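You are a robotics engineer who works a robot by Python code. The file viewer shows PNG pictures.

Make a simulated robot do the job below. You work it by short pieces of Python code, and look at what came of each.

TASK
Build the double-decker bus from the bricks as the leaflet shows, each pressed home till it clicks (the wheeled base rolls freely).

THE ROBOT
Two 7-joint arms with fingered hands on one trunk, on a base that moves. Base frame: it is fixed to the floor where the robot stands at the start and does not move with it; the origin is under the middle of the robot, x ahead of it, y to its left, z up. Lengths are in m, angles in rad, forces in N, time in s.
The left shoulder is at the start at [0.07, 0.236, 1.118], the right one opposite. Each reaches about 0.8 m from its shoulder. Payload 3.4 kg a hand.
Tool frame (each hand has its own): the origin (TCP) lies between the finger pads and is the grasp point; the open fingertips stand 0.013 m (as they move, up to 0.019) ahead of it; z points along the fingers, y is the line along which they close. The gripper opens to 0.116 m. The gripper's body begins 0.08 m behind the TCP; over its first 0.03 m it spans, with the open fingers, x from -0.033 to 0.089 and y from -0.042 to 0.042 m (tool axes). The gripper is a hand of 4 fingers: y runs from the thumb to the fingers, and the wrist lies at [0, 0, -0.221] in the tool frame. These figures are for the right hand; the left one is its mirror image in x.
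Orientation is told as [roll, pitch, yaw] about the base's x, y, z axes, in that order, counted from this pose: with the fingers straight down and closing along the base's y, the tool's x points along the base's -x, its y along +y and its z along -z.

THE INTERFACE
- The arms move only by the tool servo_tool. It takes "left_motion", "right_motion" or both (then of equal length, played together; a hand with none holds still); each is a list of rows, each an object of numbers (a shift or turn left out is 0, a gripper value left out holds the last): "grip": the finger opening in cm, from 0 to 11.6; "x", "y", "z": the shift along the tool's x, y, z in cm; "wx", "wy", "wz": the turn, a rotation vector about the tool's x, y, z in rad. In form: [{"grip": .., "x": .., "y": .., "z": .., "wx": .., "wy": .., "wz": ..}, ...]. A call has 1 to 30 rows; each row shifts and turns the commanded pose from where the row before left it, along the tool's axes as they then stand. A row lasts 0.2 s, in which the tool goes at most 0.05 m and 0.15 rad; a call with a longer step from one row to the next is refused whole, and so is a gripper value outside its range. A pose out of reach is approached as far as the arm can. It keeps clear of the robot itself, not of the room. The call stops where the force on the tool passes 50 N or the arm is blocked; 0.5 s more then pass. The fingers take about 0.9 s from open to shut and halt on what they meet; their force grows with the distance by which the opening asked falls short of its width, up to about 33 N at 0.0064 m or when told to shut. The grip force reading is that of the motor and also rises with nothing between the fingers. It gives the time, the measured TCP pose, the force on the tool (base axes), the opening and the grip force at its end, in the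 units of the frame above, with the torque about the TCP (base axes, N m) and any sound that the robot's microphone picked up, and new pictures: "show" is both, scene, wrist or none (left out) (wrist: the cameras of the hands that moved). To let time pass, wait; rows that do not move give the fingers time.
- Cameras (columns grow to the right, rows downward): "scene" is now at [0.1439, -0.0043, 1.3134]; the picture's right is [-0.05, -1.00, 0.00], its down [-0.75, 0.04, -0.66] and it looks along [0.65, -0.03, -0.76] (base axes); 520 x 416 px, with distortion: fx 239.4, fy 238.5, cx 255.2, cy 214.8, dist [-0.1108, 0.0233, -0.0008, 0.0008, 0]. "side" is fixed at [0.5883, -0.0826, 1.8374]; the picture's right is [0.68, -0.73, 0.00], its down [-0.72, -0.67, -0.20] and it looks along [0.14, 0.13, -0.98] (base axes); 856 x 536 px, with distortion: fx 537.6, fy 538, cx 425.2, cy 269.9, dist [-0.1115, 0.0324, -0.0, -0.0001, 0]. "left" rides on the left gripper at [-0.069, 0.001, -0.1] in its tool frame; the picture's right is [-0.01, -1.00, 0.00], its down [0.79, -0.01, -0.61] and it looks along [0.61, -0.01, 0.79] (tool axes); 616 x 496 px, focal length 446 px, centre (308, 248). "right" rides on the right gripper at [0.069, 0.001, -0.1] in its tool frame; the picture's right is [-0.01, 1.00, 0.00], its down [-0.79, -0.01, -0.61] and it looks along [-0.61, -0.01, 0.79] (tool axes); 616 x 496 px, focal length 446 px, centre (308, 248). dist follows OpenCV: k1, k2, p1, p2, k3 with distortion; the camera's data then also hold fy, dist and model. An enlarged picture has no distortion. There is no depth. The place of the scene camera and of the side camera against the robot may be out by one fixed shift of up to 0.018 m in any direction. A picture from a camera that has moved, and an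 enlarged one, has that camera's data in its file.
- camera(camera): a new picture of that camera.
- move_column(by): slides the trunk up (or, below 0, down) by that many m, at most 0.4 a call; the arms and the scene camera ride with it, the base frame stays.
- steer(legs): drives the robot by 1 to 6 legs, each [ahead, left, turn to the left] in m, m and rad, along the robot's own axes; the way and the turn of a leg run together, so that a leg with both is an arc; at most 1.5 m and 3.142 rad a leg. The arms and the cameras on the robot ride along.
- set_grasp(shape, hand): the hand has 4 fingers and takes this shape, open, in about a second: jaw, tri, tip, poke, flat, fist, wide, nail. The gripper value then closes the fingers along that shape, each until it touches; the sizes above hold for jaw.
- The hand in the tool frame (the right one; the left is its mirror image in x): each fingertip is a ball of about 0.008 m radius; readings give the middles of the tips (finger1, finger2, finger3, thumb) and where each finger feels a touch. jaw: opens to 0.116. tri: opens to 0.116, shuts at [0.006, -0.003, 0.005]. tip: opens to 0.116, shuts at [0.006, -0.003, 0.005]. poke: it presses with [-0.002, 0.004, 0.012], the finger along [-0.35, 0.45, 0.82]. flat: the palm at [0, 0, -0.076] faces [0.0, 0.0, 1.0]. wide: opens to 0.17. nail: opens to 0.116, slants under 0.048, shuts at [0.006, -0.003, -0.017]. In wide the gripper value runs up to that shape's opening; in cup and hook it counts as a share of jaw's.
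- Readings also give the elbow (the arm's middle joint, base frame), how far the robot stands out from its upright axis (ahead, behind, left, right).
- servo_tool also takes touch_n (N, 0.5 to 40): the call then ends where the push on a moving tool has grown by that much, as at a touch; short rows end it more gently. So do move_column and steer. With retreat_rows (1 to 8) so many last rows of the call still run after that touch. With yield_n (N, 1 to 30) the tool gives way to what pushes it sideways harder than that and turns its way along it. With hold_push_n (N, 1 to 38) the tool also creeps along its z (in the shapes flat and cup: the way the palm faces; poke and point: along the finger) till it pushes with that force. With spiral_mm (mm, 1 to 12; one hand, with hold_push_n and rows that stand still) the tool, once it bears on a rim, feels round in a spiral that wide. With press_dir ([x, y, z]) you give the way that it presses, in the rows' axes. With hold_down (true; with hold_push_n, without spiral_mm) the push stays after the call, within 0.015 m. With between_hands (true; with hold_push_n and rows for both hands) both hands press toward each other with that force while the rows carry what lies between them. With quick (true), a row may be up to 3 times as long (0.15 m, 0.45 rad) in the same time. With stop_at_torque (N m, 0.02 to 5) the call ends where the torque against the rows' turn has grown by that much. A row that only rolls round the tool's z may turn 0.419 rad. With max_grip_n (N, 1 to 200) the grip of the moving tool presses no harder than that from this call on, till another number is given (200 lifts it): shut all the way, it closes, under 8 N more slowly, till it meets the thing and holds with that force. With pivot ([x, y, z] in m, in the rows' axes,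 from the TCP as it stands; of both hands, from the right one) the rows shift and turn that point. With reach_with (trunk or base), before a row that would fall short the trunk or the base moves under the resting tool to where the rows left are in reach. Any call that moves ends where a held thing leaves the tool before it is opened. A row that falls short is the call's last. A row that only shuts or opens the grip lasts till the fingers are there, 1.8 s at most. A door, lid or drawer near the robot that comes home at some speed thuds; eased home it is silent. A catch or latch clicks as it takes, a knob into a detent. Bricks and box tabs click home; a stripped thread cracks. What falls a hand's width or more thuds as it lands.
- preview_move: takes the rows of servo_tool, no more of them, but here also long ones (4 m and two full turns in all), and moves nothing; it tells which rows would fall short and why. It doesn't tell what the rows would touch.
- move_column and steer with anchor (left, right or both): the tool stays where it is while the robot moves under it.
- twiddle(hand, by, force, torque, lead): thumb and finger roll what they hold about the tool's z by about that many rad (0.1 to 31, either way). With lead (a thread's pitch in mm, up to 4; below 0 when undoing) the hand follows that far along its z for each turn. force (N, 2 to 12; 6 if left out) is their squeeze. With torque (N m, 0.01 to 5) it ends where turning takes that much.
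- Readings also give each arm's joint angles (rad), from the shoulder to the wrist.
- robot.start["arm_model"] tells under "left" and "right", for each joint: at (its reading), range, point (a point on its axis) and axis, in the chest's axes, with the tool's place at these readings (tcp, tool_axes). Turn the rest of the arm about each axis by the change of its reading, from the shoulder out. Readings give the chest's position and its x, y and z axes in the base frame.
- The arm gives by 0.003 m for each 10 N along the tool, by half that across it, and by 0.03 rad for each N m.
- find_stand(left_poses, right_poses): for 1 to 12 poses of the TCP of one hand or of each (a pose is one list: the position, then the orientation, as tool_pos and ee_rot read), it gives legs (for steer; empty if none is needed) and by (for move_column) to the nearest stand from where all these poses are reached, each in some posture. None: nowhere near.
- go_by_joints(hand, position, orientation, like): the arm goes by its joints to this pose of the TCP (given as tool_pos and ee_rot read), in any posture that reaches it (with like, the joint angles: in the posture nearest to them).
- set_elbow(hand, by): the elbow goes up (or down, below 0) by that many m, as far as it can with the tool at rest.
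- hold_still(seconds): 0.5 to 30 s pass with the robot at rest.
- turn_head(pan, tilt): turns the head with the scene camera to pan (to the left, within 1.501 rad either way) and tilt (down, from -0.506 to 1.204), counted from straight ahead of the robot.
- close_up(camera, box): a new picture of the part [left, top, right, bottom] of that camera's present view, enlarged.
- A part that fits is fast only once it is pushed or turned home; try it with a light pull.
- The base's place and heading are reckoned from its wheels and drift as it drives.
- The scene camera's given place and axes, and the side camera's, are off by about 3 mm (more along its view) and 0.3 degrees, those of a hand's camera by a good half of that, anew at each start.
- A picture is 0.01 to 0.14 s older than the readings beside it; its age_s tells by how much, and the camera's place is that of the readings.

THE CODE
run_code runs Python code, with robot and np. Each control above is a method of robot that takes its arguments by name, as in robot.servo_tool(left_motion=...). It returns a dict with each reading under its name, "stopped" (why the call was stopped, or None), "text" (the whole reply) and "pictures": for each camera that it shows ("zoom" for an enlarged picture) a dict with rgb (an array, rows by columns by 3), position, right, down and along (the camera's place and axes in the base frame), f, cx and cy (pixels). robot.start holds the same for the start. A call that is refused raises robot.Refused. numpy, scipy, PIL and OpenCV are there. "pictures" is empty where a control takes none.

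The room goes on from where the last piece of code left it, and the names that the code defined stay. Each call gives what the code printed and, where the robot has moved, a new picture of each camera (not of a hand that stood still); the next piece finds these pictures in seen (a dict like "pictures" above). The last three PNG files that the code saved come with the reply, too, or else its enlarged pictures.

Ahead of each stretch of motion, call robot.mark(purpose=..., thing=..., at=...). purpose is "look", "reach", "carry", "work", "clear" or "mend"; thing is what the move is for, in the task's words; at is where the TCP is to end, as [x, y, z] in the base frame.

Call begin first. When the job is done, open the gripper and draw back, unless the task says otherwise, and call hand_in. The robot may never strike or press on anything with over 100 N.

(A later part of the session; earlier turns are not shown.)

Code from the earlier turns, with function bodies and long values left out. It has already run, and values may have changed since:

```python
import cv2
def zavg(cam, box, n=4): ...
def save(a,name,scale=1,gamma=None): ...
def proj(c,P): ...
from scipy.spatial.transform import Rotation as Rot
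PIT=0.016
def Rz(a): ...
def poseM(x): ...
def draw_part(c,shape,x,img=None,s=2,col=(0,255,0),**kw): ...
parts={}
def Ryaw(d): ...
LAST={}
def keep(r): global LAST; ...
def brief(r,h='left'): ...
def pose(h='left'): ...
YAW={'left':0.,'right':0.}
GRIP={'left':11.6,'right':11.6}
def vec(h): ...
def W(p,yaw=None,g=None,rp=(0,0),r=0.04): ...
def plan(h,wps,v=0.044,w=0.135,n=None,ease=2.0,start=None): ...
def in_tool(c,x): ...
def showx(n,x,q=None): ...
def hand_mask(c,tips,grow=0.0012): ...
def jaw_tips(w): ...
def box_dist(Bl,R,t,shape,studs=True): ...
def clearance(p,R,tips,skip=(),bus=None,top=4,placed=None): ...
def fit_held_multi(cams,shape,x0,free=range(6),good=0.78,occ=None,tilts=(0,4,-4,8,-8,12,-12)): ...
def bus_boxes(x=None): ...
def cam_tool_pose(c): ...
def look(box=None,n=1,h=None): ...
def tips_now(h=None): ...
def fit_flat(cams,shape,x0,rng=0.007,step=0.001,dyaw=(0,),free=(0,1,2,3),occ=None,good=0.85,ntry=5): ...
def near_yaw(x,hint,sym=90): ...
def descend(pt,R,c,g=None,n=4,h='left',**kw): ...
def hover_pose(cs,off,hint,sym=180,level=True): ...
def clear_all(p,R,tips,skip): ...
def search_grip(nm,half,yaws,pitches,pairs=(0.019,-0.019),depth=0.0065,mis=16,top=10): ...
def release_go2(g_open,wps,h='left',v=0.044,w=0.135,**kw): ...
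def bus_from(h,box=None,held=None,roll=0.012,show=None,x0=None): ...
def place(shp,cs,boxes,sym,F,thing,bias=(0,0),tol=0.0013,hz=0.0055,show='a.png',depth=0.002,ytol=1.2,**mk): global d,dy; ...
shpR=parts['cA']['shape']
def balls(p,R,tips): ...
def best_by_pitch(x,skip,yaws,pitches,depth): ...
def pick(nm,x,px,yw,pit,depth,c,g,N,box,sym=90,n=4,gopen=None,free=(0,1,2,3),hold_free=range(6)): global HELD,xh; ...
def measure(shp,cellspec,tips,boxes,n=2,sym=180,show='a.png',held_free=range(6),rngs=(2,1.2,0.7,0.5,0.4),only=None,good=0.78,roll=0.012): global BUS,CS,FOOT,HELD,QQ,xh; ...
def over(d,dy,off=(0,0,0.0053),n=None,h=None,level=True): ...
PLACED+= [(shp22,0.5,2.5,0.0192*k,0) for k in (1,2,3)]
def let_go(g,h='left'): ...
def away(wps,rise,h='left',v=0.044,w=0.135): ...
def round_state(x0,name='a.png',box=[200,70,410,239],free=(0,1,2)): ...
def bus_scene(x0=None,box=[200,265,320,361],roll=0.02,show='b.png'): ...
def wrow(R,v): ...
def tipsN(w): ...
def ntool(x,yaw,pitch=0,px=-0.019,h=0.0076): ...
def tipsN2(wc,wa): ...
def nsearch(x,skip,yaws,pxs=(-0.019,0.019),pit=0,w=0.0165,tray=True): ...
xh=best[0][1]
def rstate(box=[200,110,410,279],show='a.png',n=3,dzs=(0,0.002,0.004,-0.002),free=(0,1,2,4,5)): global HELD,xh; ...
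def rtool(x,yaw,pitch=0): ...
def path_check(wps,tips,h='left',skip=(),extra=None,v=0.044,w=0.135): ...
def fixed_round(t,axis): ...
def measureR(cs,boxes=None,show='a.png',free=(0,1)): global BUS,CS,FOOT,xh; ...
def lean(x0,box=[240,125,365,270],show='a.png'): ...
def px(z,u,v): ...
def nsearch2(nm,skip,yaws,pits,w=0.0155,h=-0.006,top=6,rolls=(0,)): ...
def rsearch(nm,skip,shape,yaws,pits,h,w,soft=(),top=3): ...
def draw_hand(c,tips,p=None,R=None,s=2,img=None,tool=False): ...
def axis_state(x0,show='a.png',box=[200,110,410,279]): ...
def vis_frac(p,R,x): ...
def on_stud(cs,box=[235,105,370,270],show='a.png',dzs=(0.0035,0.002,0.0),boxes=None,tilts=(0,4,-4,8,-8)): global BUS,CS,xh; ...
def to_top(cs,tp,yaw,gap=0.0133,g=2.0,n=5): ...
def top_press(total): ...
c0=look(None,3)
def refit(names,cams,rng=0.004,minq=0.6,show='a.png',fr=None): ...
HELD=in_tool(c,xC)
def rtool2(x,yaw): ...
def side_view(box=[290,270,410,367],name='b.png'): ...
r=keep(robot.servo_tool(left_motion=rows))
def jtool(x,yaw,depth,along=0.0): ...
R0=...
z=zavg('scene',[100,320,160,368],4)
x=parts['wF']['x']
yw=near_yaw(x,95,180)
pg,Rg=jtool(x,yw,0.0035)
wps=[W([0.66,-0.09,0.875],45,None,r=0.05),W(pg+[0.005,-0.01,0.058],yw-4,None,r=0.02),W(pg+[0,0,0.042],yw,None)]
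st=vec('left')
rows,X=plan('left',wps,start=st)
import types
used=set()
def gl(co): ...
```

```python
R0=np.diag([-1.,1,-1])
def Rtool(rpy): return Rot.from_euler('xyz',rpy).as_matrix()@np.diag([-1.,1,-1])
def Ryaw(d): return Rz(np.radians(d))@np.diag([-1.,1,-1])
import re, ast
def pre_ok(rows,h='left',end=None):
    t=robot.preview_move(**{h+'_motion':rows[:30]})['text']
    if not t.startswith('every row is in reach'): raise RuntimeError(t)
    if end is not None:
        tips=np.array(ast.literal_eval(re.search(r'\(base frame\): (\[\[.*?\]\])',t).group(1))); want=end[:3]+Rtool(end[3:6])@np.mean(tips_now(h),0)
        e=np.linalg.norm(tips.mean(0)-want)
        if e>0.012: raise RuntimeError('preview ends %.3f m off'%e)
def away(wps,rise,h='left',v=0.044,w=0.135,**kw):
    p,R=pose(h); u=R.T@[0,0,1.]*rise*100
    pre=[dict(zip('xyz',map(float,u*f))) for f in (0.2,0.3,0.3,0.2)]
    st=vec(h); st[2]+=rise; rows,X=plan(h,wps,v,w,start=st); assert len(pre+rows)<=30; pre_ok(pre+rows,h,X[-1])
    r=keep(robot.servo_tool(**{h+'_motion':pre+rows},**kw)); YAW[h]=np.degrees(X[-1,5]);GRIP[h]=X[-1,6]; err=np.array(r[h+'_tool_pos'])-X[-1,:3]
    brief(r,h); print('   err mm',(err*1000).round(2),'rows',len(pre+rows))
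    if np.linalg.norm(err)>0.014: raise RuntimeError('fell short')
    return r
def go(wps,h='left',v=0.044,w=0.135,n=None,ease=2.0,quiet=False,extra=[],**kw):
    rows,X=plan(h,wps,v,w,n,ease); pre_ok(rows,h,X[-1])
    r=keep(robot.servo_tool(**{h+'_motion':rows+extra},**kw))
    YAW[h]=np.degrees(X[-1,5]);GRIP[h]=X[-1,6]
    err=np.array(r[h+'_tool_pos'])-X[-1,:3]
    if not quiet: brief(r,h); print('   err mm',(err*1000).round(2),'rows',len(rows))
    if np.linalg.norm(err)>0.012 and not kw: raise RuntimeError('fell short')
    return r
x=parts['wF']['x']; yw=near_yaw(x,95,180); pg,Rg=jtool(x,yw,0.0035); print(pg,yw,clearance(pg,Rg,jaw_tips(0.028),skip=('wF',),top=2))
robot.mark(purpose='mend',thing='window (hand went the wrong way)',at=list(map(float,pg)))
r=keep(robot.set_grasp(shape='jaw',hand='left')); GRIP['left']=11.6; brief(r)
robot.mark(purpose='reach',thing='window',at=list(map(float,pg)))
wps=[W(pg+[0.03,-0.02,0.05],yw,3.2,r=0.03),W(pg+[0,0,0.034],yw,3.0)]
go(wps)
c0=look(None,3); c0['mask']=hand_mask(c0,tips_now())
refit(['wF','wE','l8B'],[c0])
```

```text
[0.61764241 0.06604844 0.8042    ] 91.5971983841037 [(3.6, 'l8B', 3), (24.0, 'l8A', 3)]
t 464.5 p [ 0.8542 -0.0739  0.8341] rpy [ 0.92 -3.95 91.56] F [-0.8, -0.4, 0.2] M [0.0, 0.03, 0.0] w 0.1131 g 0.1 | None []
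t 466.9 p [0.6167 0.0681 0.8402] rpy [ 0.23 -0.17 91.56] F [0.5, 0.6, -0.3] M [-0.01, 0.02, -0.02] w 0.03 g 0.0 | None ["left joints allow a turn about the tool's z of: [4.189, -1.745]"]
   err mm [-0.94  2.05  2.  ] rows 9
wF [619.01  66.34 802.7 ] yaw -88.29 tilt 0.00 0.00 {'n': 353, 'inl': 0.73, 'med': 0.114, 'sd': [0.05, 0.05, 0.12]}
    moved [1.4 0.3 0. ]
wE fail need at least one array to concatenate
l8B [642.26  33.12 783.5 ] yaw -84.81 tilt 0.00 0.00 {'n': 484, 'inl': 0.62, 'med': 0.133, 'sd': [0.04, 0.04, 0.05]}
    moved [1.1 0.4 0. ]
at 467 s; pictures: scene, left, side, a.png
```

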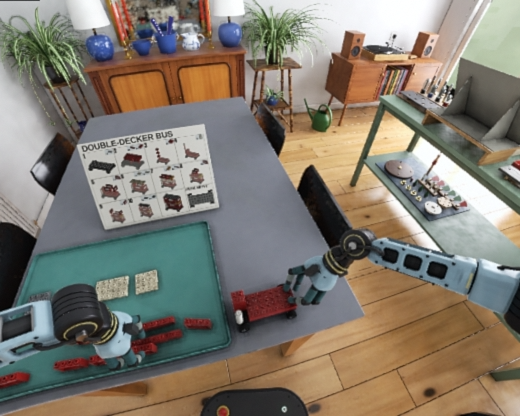

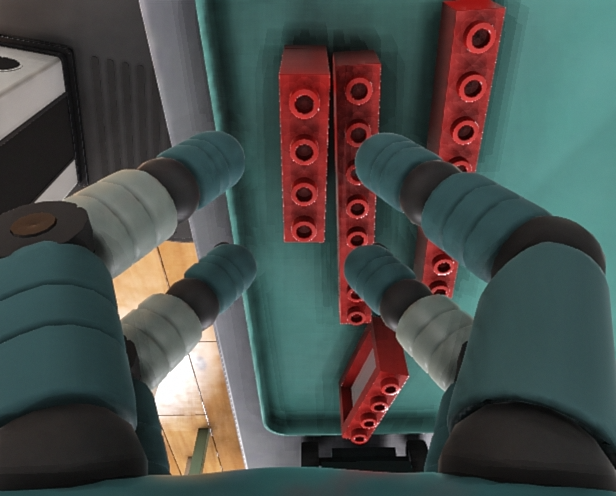

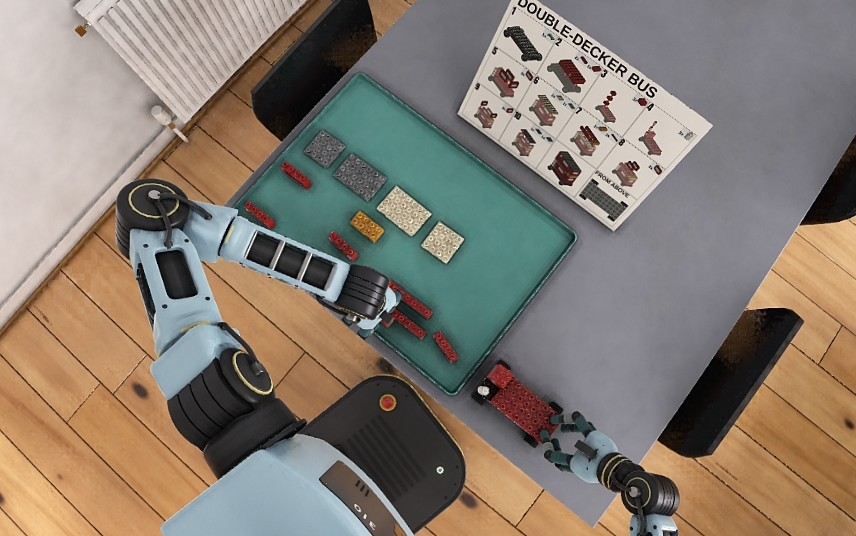

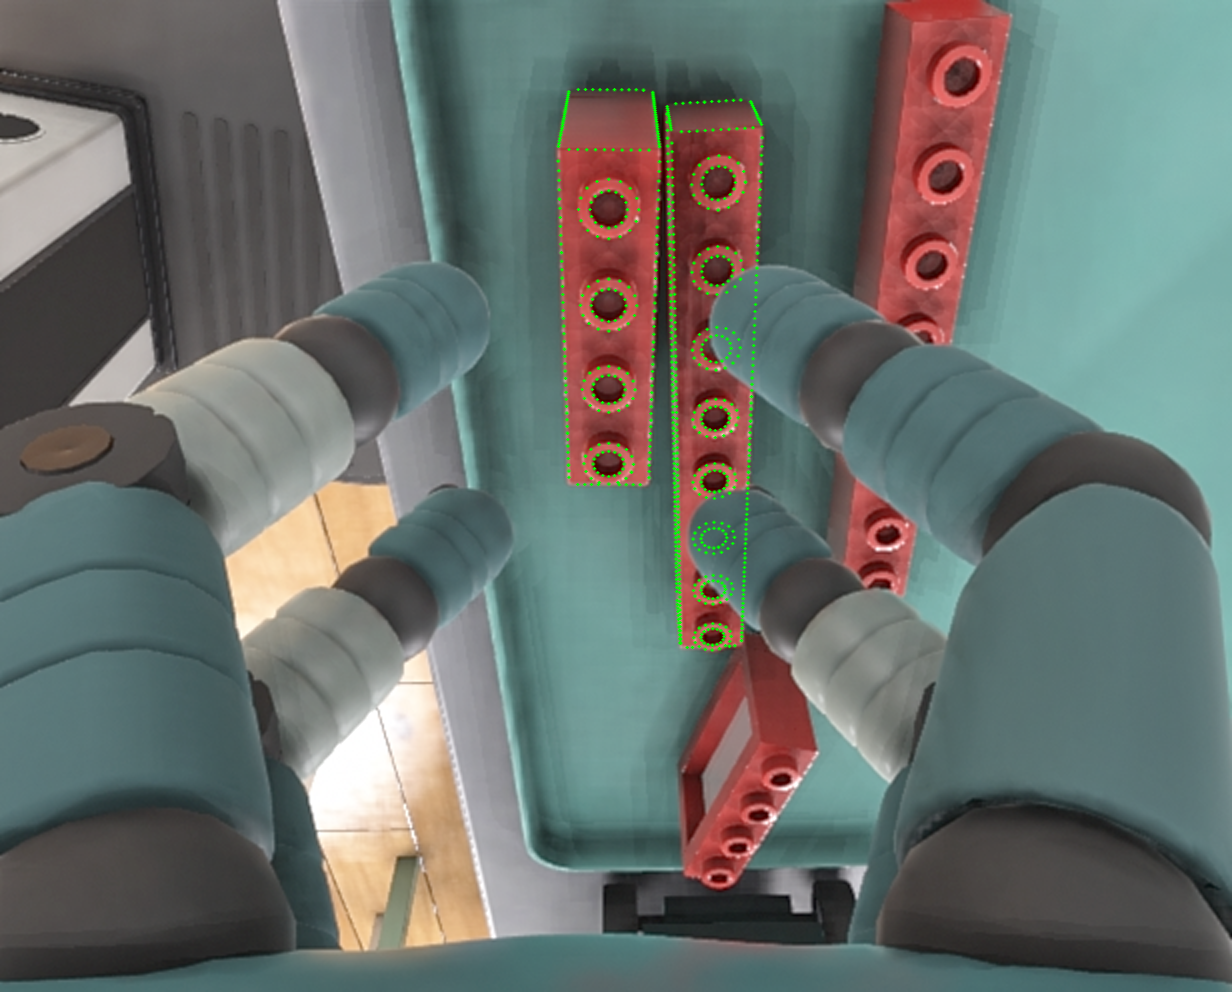

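```python
cz=look([325,305,425,455],4); cz['mask']=np.zeros(cz['rgb'].shape[:2],bool)
xg,q=fit_flat([cz],parts['wG']['shape'],parts['wG']['x'],rng=0.005,free=(0,1,2,3),dyaw=(0,2,-2)); showx('wG',xg,q)
im=draw_part(cz,parts['wG']['shape'],xg,s=1.6); Rw,tw=poseM(xg); sgn=np.sign((Rw.T@(cz['position']-tw))[1])
for dz,col in ((0.004,(255,255,0)),(0.008,(0,255,255)),(0.0384-0.008,(0,255,255))):
    P=np.array([[a,sgn*0.0079,-dz] for a in np.linspace(-0.03,0.03,9)])@Rw.T+tw
    for u_,v_ in (proj(cz,P)+.5)*1.6-.5: cv2.circle(im,(int(u_),int(v_)),2,col,-1)
save(im,'a.png')
```

```text
wG [660.93 -76.82 802.93] yaw -102.95 tilt 0.00 0.00 {'n': 402, 'inl': 0.93, 'med': 0.044, 'sd': [0.07, 0.36, 0.23, 0.08]}
at 467 s; pictures: a.png
```

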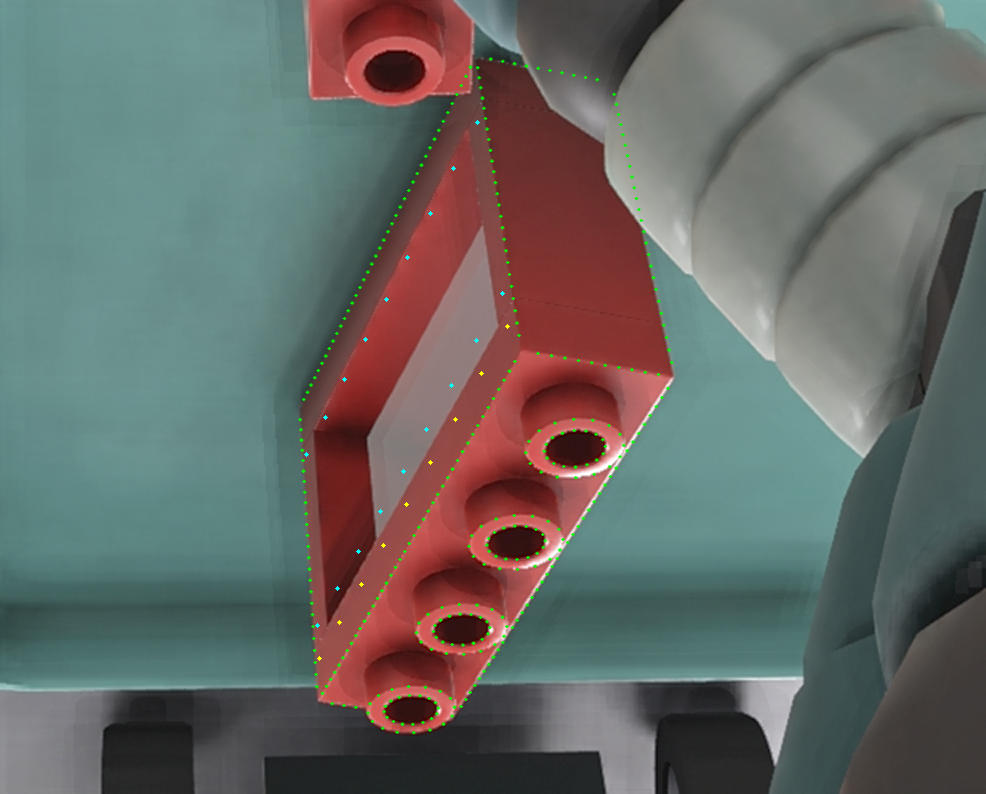

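```python
parts['wG']['x']=np.r_[xg[:2],0.8027,xg[3],0,0]
def pickJ(nm,hint,depth,c,g=0.0,N=30,box=[140,40,476,380],gopen=None,n=4,along=0.0,sym=180,off=(0,0,0),tolz=0.0007):
    global HELD,xh
    shp=parts[nm]['shape']; x=parts[nm]['x']
    pg,Rg=jtool(x,near_yaw(x,hint,sym),depth,along); descend(pg+np.array(off),Rg,c,g=gopen,n=n)
    c=look(box,2); c['mask']=hand_mask(c,tips_now()); xb,q=fit_flat([c],shp,x,rng=0.003,free=(0,1,2,3)); showx(nm,xb,q)
    pg,Rg=jtool(xb,near_yaw(xb,hint,sym),depth,along); pc,Rc=cam_tool_pose(c); dp=pg+np.array(off)-pc; v=Rc.T@dp; print('left to go (tool)',(v*1000).round(2))
    assert np.abs(dp).max()<0.004 and abs(LAST['left_ft_force'][2])<2.5 and q['inl']>0.55
    need=abs(v[2])>tolz or abs(v[1])>0.0012 or abs(v[0])>0.003
    r=keep(robot.servo_tool(left_motion=([wrow(Rc,dp),dict(z=0.0)] if need else [])+[dict(grip=float(g))],max_grip_n=N)); GRIP['left']=g; brief(r); print(tips_now())
    c=look(box,2); c['mask']=hand_mask(c,tips_now())
    xh,q=fit_held_multi([c],shp,xb); showx('held',xh,q); HELD=in_tool(c,xh); print('in hand',(HELD[0]*1000).round(2),HELD[1][:,2].round(3))
    save(draw_part(c,shp,xh,s=1.3),'a.png'); parts.pop(nm)
shpW=parts['wF']['shape']
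pickJ('wF',95,0.003,c0)
```

```text
move [  0.8   0.5 -35.2] [-0.27 -0.16  0.23]
t 468.3 p [0.6197 0.0662 0.8035] rpy [-1.100e-01 -6.000e-02  9.207e+01] F [-1.0, 0.1, 0.8] M [0.01, 0.01, 0.02] w 0.0312 g 0.0 | None ["left joints allow a turn about the tool's z of: [4.189, -2.618]"]
wF [619.1   67.38 803.82] yaw -88.24 tilt 0.00 0.00 {'n': 350, 'inl': 0.95, 'med': 0.062, 'sd': [0.04, 0.13, 0.2, 0.09]}
left to go (tool) [-1.04  0.33 -1.47]
t 470.3 p [0.6187 0.0669 0.8062] rpy [-1.100e-01 -6.000e-02  9.207e+01] F [0.3, 0.5, 0.0] M [0.0, 0.0, -0.02] w 0.0118 g 29.5 | None ['left_mean force: [0.02, 0.32, 0.05]', 'left_touch: [[-0.019, 0.0075, 0.0048], [0.0186, 0.0065, 0.0038], [0.0186, -0.0082, 0.0034], [-0.0182, -0.008, 0.0039]]', "left joints allow a turn about the tool's z of: [4.189, -2.618]"]
[[-0.0189, 0.0137, 0.0048], [0.0187, 0.012, 0.0041], [0.0191, -0.0133, 0.0039], [-0.0195, -0.0116, 0.004]]
held [619.38  67.17 803.01] yaw -86.62 tilt 0.37 -1.42 {'n': 280, 'inl': 0.94, 'med': 0.046, 'sd': [0.04, 0.14, 0.21, 0.12, 0.19, 0.19]}
in hand [-0.37 -0.23  1.34] [ 0.004  0.025 -1.   ]
at 470 s; pictures: scene, left, side, a.png
```

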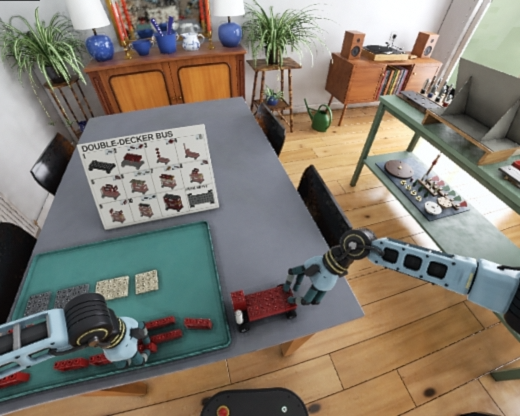

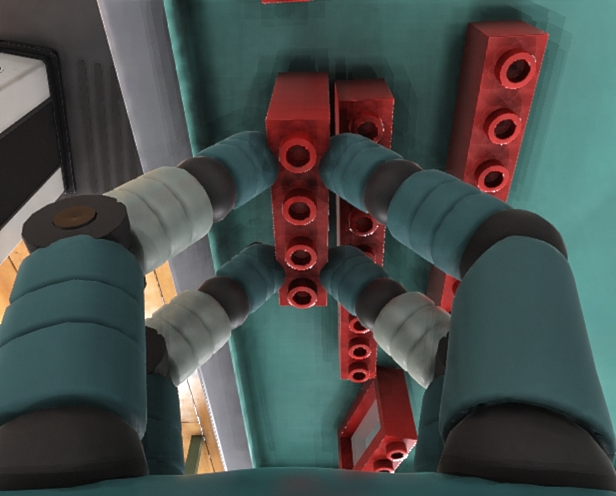

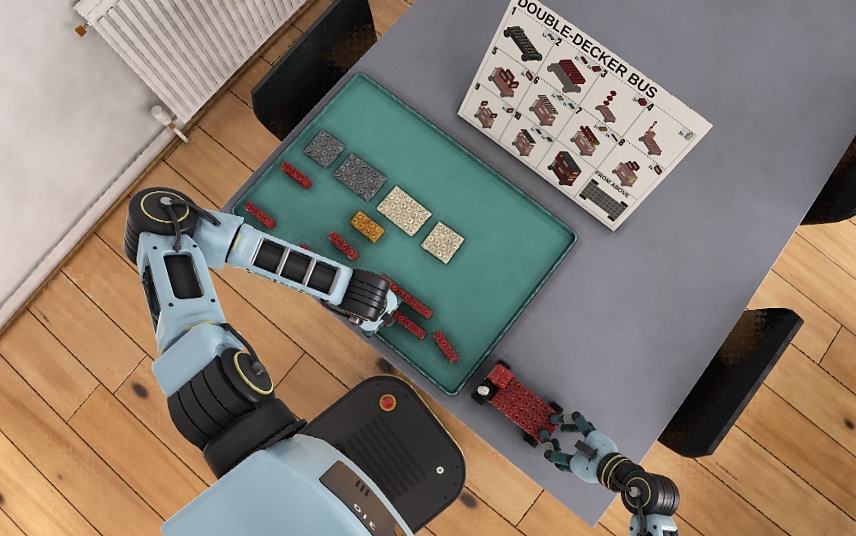

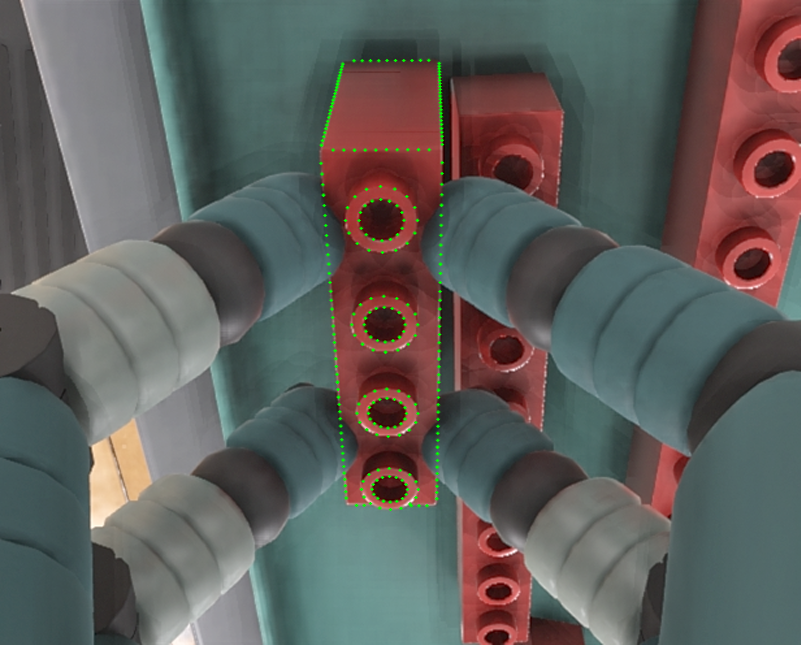

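```python
def held_pts(shp):
    X,Y,Hh=shp[0]*PIT/2,shp[1]*PIT/2,shp[2]
    g=np.array([[a,b,c_] for a in np.linspace(-X,X,2*shp[0]+1) for b in np.linspace(-Y,Y,2*shp[1]+1) for c_ in np.linspace(-Hh,0,3)])
    return g
def held_clear(p,R,shp):
    P=(held_pts(shp)@HELD[1].T+HELD[0])@R.T+p; Bl=np.c_[P,np.zeros(len(P))]; out=[]
    for n,q in parts.items(): out.append((box_dist(Bl,*poseM(q['x']),q['shape']).min(),n))
    for m,(s2,x2) in enumerate(bus_boxes()): out.append((box_dist(Bl,*poseM(x2),s2).min(),'bus%d'%m))
    a=min(out); return round(float(a[0])*1000,1),a[1]
def carry_check(wps,rise,shp,tips,v=0.044,w=0.135):
    st=vec('left'); st[2]+=rise; rows,X=plan('left',wps,v,w,start=st); o1=[];o2=[]
    for k in range(len(X)-1):
        for f_ in (0.5,1.0):
            x_=X[k]*(1-f_)+X[k+1]*f_; R_=Rtool(x_[3:6])
            if shp: o1.append((*held_clear(x_[:3],R_,shp),k))
            o2.append((*clearance(x_[:3],R_,tips,top=1)[0][:2],k))
    def uniq(o):
        seen_=set(); return [e for e in sorted(o) if not (e[1] in seen_ or seen_.add(e[1]))][:4]
    print('rows',len(rows),'part',uniq(o1),'hand',uniq(o2))
csW=(4.5,3,0.0576,0)
ph,e=hover_pose(csW,(0,0.002,0.013),95); print(ph,e); rp=tuple(e[:2])
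wps=[W([0.66,0.04,0.872],94,rp=rp,r=0.03),W([0.745,-0.16,0.885],e[2],rp=rp,r=0.06),W(ph+[0.02,0,0.012],e[2],rp=rp,r=0.015),W(ph,e[2],rp=rp)]
carry_check(wps,0.03,shpW,tips_now())
robot.mark(purpose='carry',thing='window',at=list(map(float,ph-[0,0,0.013])))
away(wps,0.03); print(tips_now())
BXW=[[60,0,560,400],[200,30,410,330]]
d,dy=measure(shpW,csW,tips_now(),BXW)
z=side_view([120,200,360,393])
```

```text
[ 0.70066951 -0.25260122  0.86335874] [ 1.41405888  0.20290819 92.46422939]
rows 11 part [(7.4, 'bus6', 9), (8.9, 'bus1', 10), (12.6, 'l8B', 0), (31.2, 'wG', 3)] hand [(18.8, 'bus6', 8), (39.8, 'l8B', 0), (58.3, 'wG', 3)]
t 473.8 p [ 0.6995 -0.2535  0.8618] rpy [ 1.49  0.23 92.42] F [-0.1, 0.5, -0.6] M [0.01, -0.02, 0.02] w 0.0118 g 30.0 | None ['left_touch: [[-0.0194, 0.008, 0.0051], [0.0176, 0.0068, 0.0043], [0.0192, -0.009, 0.0035], [-0.0184, -0.0076, 0.0043]]', "left joints allow a turn about the tool's z of: [4.538, -1.92]"]
   err mm [-1.17 -0.9  -1.56] rows 15
[[-0.019, 0.0123, 0.0048], [0.0187, 0.012, 0.0041], [0.0191, -0.0133, 0.0039], [-0.0195, -0.0116, 0.004]]
held [ 699.77 -252.34  860.02] yaw -86.30 tilt -0.10 0.19 {'n': 548, 'inl': 0.93, 'med': 0.07, 'sd': [0.03, 0.09, 0.14, 0.11, 0.11, 0.19]}
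bus  [ 675.64 -253.14  791.13] yaw -86.22 tilt 0.00 0.00 {'n': 823, 'inl': 0.83, 'med': 0.084, 'sd': [0.04, 0.05, 0.13, 0.05]}
FOOT off along/across/up [ 8.600e-01 -1.000e-02  1.129e+01] yaw -0.08 in hand [-0.35 -0.2   1.62]
at 474 s; pictures: scene, left, side, a.png, b.png
```

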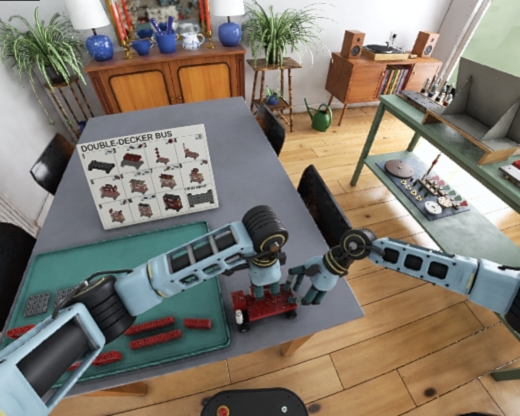

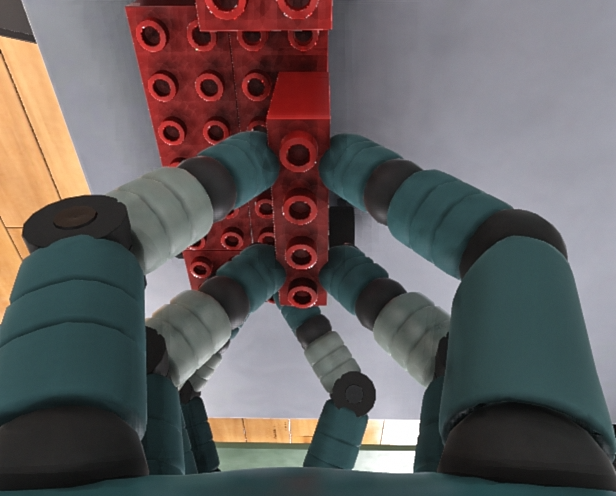

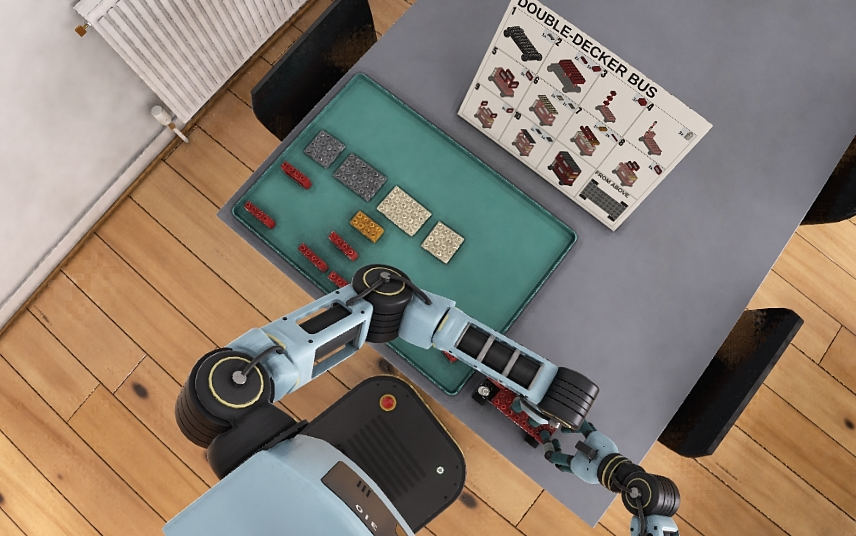

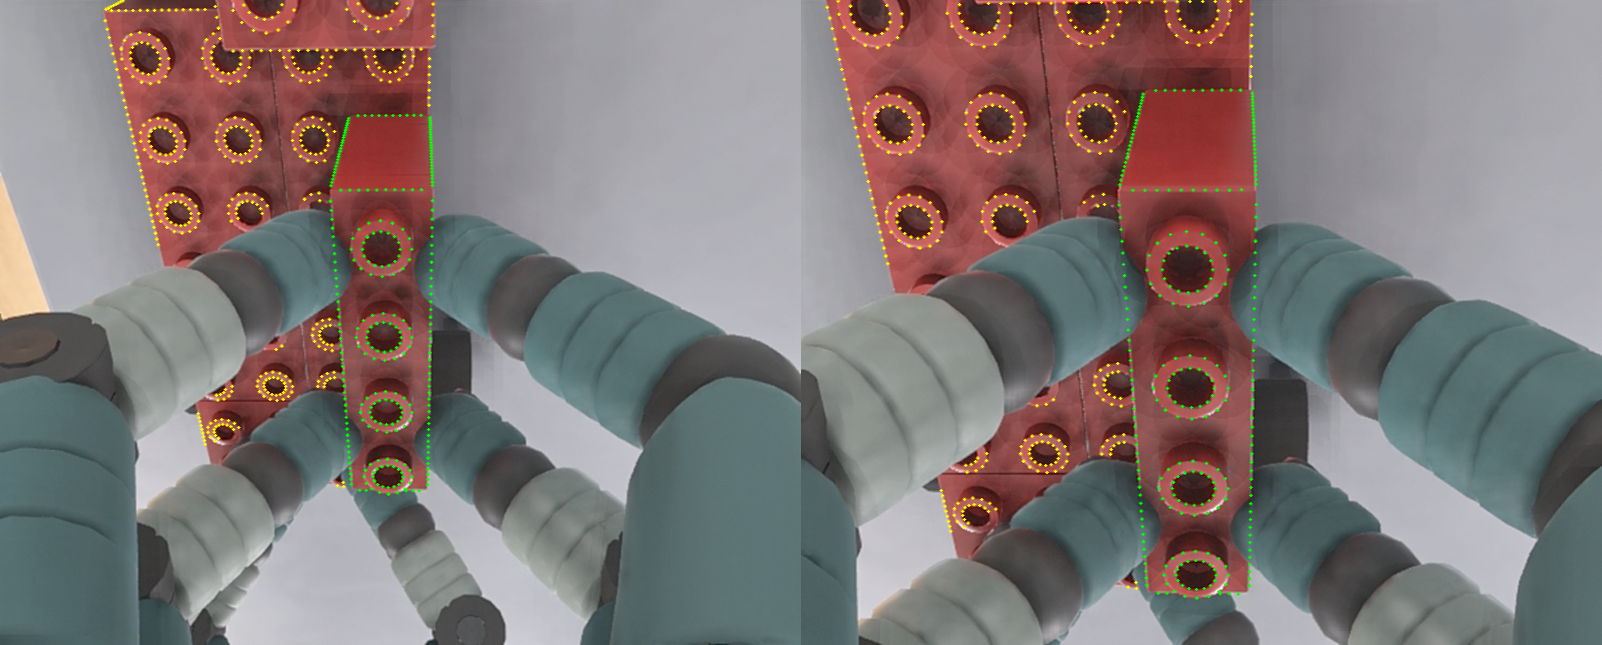

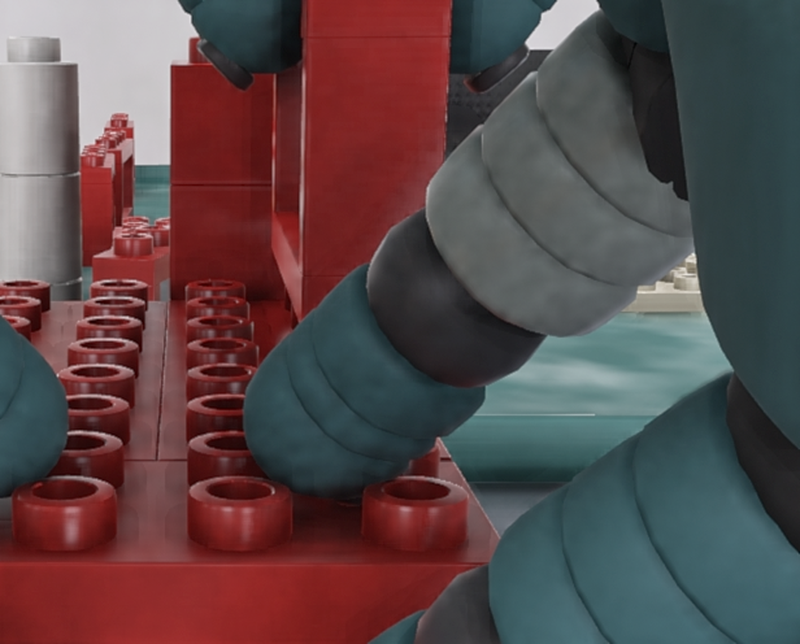

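```python
ck=place(shpW,csW,BXW,180,11,'window',tol=0.0009); print(ck)
```

```text
t 474.7 p [ 0.6999 -0.2522  0.857 ] rpy [ 1.6   0.34 92.53] F [-0.2, -0.1, 0.0] M [0.01, -0.02, 0.0] w 0.0118 g 29.2 | None ['left_touch: [[-0.0189, 0.0083, 0.0035], [0.0179, 0.0063, 0.0041], [0.019, -0.0089, 0.0039], [-0.018, -0.0078, 0.0046]]', "left joints allow a turn about the tool's z of: [4.538, -1.92]"]
held [ 700.63 -252.42  855.19] yaw -86.16 tilt -0.23 0.24 {'n': 547, 'inl': 0.94, 'med': 0.067, 'sd': [0.03, 0.1, 0.15, 0.11, 0.12, 0.19]}
bus  [ 676.45 -253.71  791.18] yaw -86.14 tilt 0.00 0.00 {'n': 803, 'inl': 0.81, 'med': 0.093, 'sd': [0.05, 0.05, 0.13, 0.05]}
FOOT off along/across/up [0.49 0.05 6.42] yaw -0.03 in hand [-0.33 -0.27  1.65]
t 475.9 p [ 0.6978 -0.2516  0.8536] rpy [ 1.49  0.34 92.59] F [0.4, 0.0, 6.1] M [-0.03, -0.02, -0.01] w 0.0119 g 30.0 | None ['left_touch: [[-0.0183, 0.0082, 0.0036], [0.0171, 0.0071, 0.004], [0.0189, -0.0084, 0.0038], [-0.0174, -0.0083, 0.0043]]', "left joints allow a turn about the tool's z of: [4.538, -1.92]"]
held [ 698.82 -252.43  851.01] yaw -86.14 tilt -0.30 -0.03 {'n': 546, 'inl': 0.92, 'med': 0.059, 'sd': [0.03, 0.09, 0.13, 0.11, 0.11, 0.15]}
bus  [ 675.27 -254.02  790.19] yaw -86.17 tilt 0.00 0.00 {'n': 819, 'inl': 0.82, 'med': 0.097, 'sd': [0.04, 0.05, 0.12, 0.05]}
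FOOT off along/across/up [ 0.19 -0.38  3.22] yaw 0.03 in hand [-0.3  -0.27  1.49]
t 476.9 p [ 0.6991 -0.2526  0.85  ] rpy [ 1.49  0.34 92.59] F [0.5, 1.0, 9.1] M [0.02, -0.06, -0.01] w 0.0123 g 29.9 | None ['left_touch: [[-0.0192, 0.008, 0.0042], [0.018, 0.0072, 0.0043], [0.019, -0.0098, 0.004], [-0.0188, -0.0076, 0.0041]]', "left joints allow a turn about the tool's z of: [4.538, -1.92]", 'heard: click']
held [ 698.69 -252.33  848.72] yaw -86.24 tilt -0.25 0.09 {'n': 538, 'inl': 0.94, 'med': 0.063, 'sd': [0.03, 0.09, 0.13, 0.11, 0.11, 0.17]}
bus  [ 675.05 -253.85  791.14] yaw -86.22 tilt 0.00 0.00 {'n': 881, 'inl': 0.8, 'med': 0.093, 'sd': [0.04, 0.05, 0.11, 0.04]}
FOOT off along/across/up [ 0.2  -0.38 -0.01] yaw -0.02 in hand [-0.39 -0.54  1.07]
click True [[-0.0194, 0.0119, 0.0037], [0.0192, 0.0113, 0.004], [0.0191, -0.0133, 0.0039], [-0.0195, -0.0116, 0.004]]
True
at 477 s; pictures: scene, left, side, a.png
```

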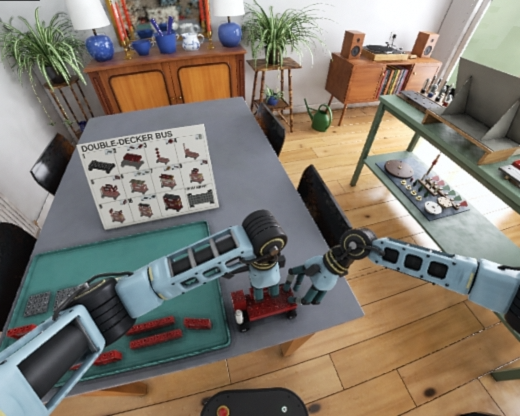

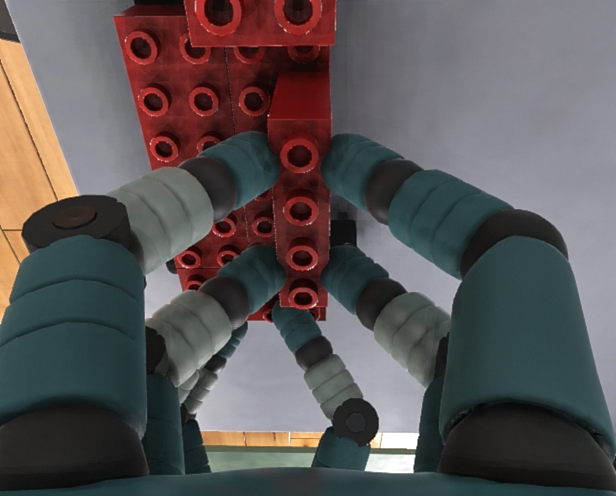

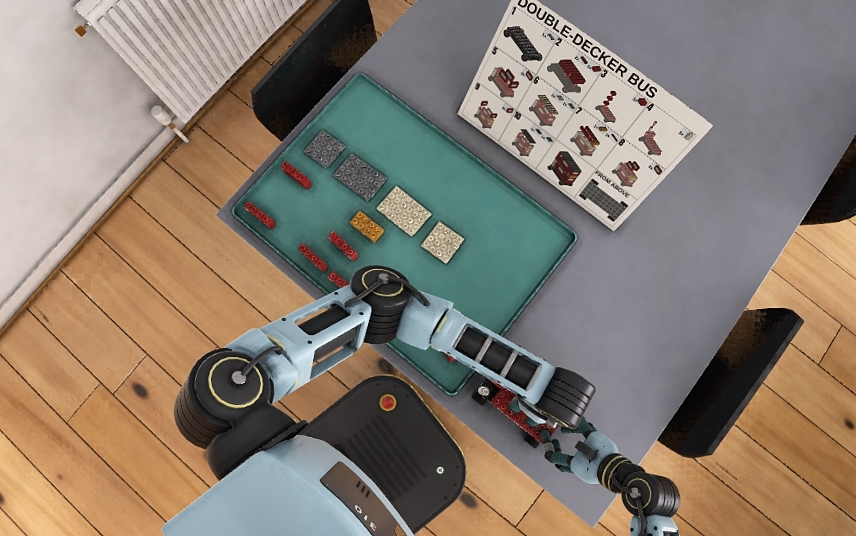

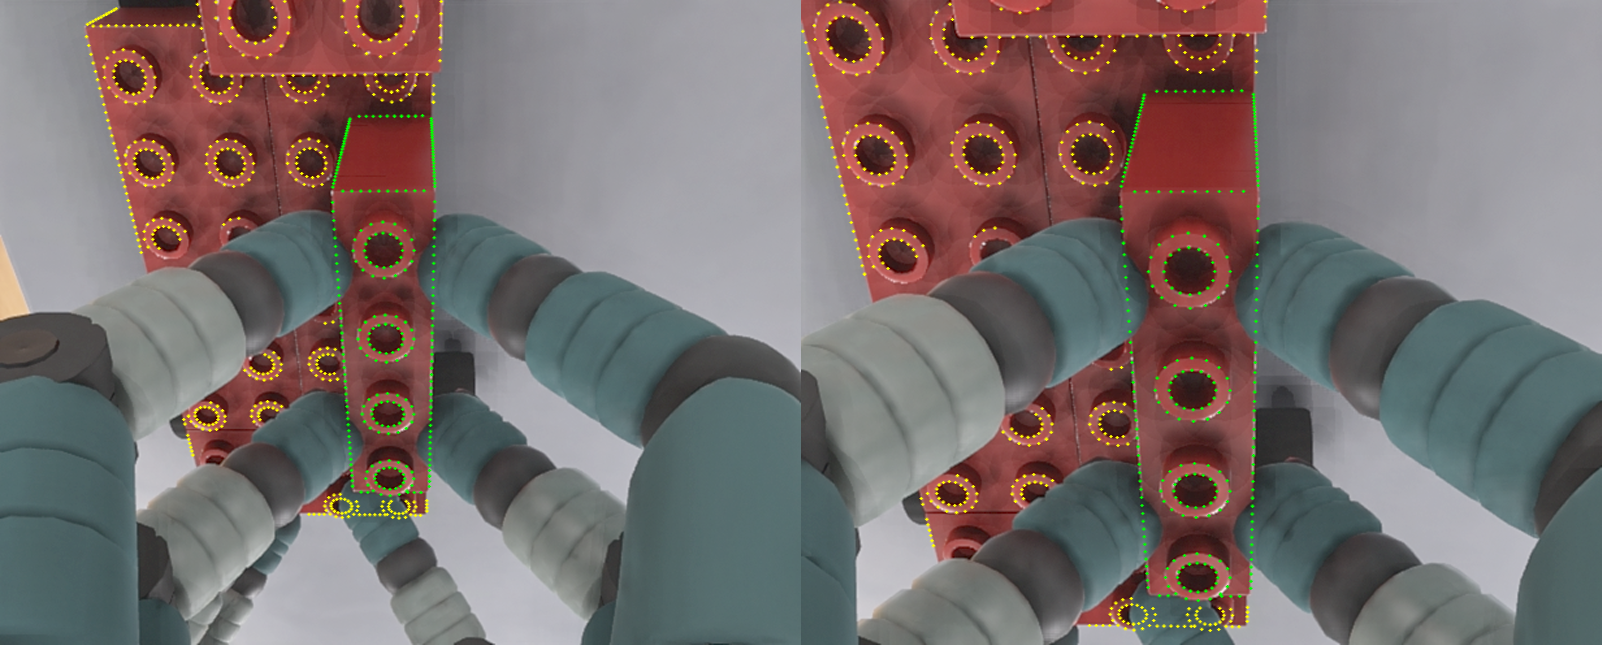

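```python
PLACED.append((shpW,)+csW)
robot.mark(purpose='clear',thing='window',at=list(map(float,pose('left')[0]+[0,0,0.025])))
r=let_go(3.0); assert r['left_gripper_width']>0.027
x=parts['wE']['x']; yw=near_yaw(x,95,180); pg,Rg=jtool(x,yw,0.003)
wps=[W([0.70,-0.18,0.886],yw,r=0.03),W([0.66,0.06,0.865],yw,r=0.08),W(pg+[0,0,0.032],yw)]
carry_check(wps,0.026,None,jaw_tips(0.03))
robot.mark(purpose='reach',thing='second window',at=list(map(float,pg)))
away(wps,0.026)
c0=look(None,3); c0['mask']=hand_mask(c0,tips_now())
refit(['wE'],[c0])
```

```text
t 478.2 p [ 0.6992 -0.2528  0.8502] rpy [ 1.66  0.11 92.48] F [0.8, 1.0, -1.2] M [-0.05, 0.02, 0.03] w 0.0319 g 0.2 | None ["left joints allow a turn about the tool's z of: [4.538, -1.92]"]
   rows 2 tips [[-0.0191, 0.0226, 0.0047], [0.0193, 0.0228, 0.0047], [0.0199, -0.0236, 0.0038], [-0.0194, -0.0226, 0.0041]] touch None
rows 12 part [] hand [(15.5, 'bus6', 1), (18.3, 'bus10', 0), (23.1, 'wE', 11), (53.6, 'wG', 6)]
t 482.5 p [0.6141 0.1552 0.8363] rpy [-0.29  0.17 95.63] F [-0.3, 0.4, 0.5] M [0.0, 0.0, 0.01] w 0.0291 g 0.0 | None ["left joints allow a turn about the tool's z of: [4.014, -1.92]"]
   err mm [-0.15 -0.61 -0.4 ] rows 16
wE [614.01 154.62 802.7 ] yaw -84.01 tilt 0.00 0.00 {'n': 350, 'inl': 0.65, 'med': 0.145, 'sd': [0.04, 0.05, 0.13]}
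    moved [-0.2 -1.2  0. ]
at 483 s; pictures: scene, left, side, a.png
```

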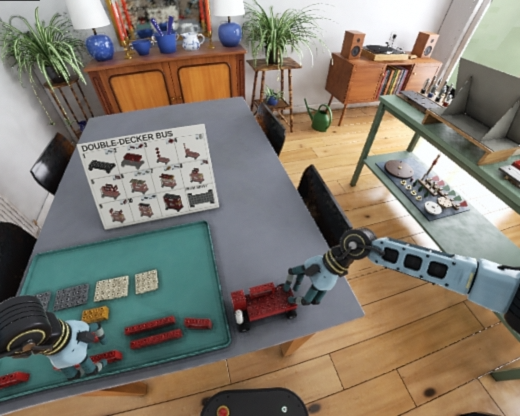

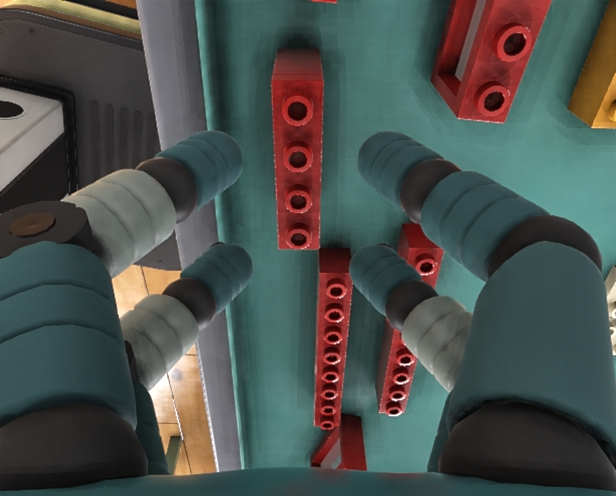

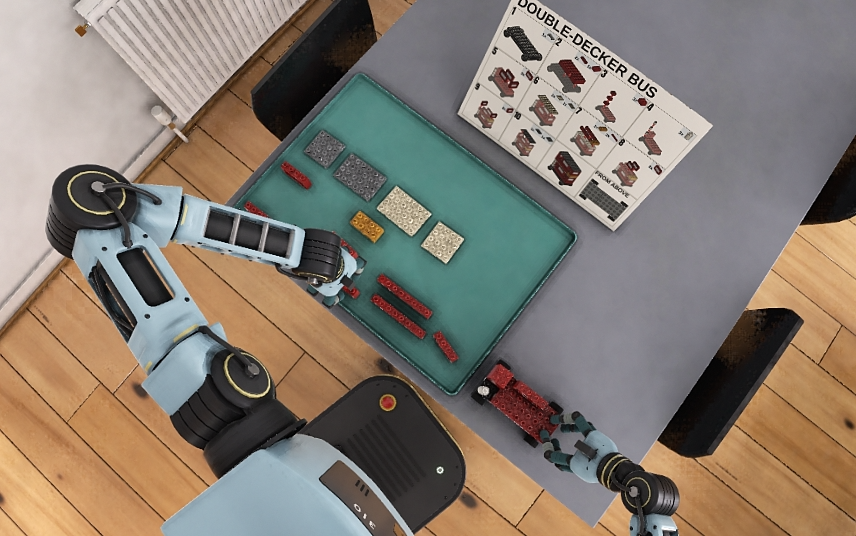

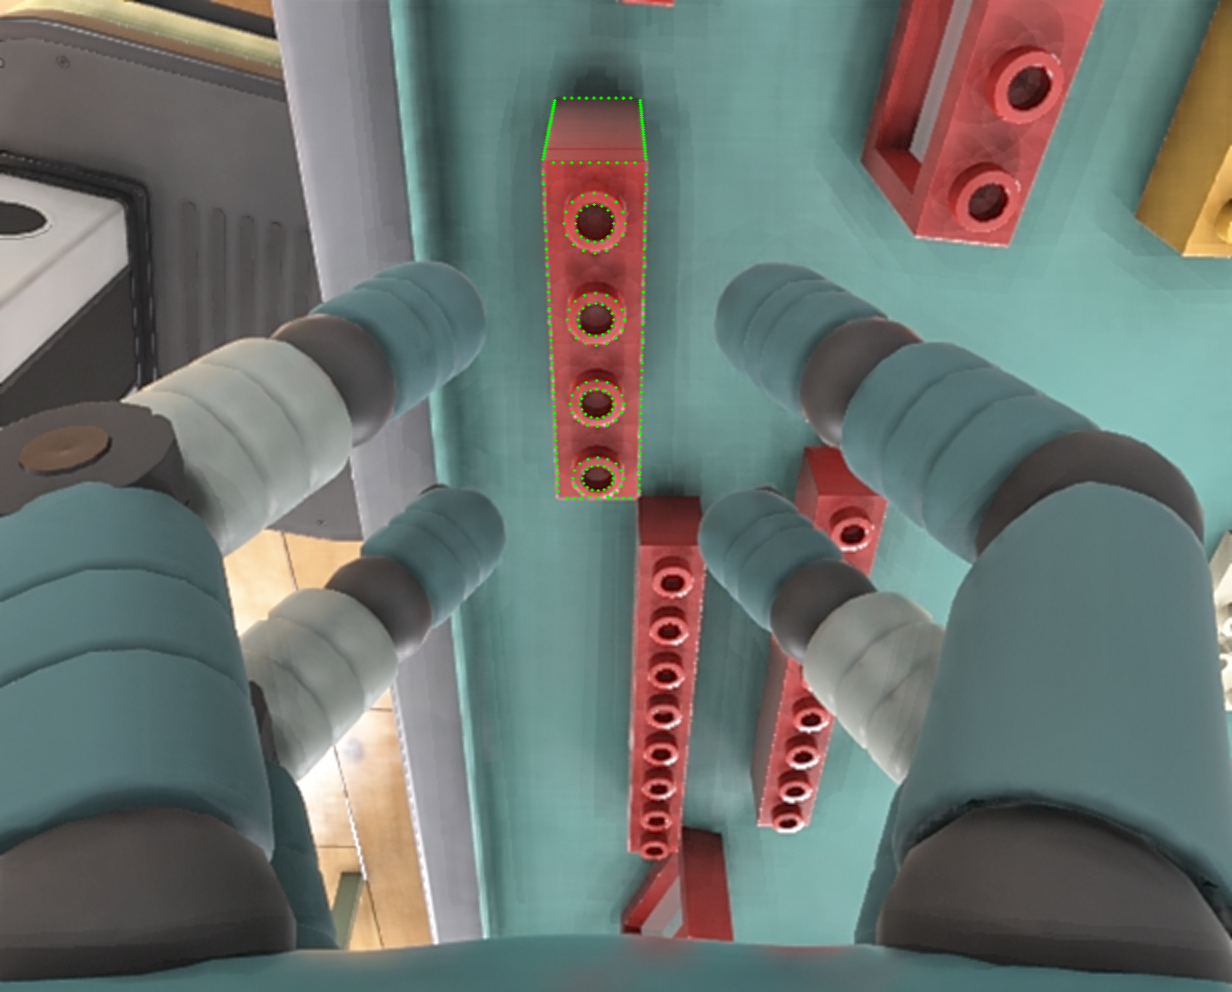

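```python
cz=look([190,20,410,270],3); cz['mask']=hand_mask(cz,tips_now())
refit(['wE'],[cz],fr=(0,1,2,3),show=None)
pickJ('wE',95,0.003,cz)
```

```text
wE [614.04 155.13 803.8 ] yaw -84.09 tilt 0.00 0.00 {'n': 352, 'inl': 0.95, 'med': 0.052, 'sd': [0.03, 0.11, 0.21, 0.08]}
    moved [0.  0.5 1.1]
move [ -0.9  -0.1 -30.6] [0.03 0.22 0.36]
t 483.9 p [0.6132 0.157  0.8066] rpy [3.400e-01 6.000e-02 9.568e+01] F [0.5, 0.7, 0.1] M [-0.01, -0.03, -0.02] w 0.0291 g 0.0 | None ["left joints allow a turn about the tool's z of: [4.014, -1.92]"]
wE [613.08 155.61 802.6 ] yaw -84.13 tilt 0.00 0.00 {'n': 350, 'inl': 0.94, 'med': 0.062, 'sd': [0.04, 0.13, 0.19, 0.09]}
left to go (tool) [ 0.36 -0.27  0.09]
t 485.5 p [0.6134 0.157  0.8067] rpy [2.900e-01 6.000e-02 9.568e+01] F [-0.6, -0.2, -0.1] M [-0.02, -0.02, 0.0] w 0.0103 g 30.2 | None ['left_mean force: [0.06, 0.2, 0.03]', 'left_touch: [[-0.0188, 0.0093, 0.0037], [0.0191, 0.0105, 0.0037], [0.0191, -0.0063, 0.0041], [-0.0192, -0.0055, 0.0043]]', "left joints allow a turn about the tool's z of: [4.014, -1.92]"]
[[-0.0192, 0.0154, 0.0044], [0.0189, 0.014, 0.0039], [0.0193, -0.0114, 0.0039], [-0.0192, -0.0098, 0.0043]]
held [610.95 155.54 803.73] yaw -83.44 tilt 0.39 -1.62 {'n': 315, 'inl': 0.91, 'med': 0.055, 'sd': [0.04, 0.12, 0.18, 0.1, 0.15, 0.13]}
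in hand [0.22 2.03 1.06] [ 0.002  0.032 -0.999]
at 485 s; pictures: scene, left, side, a.png
```

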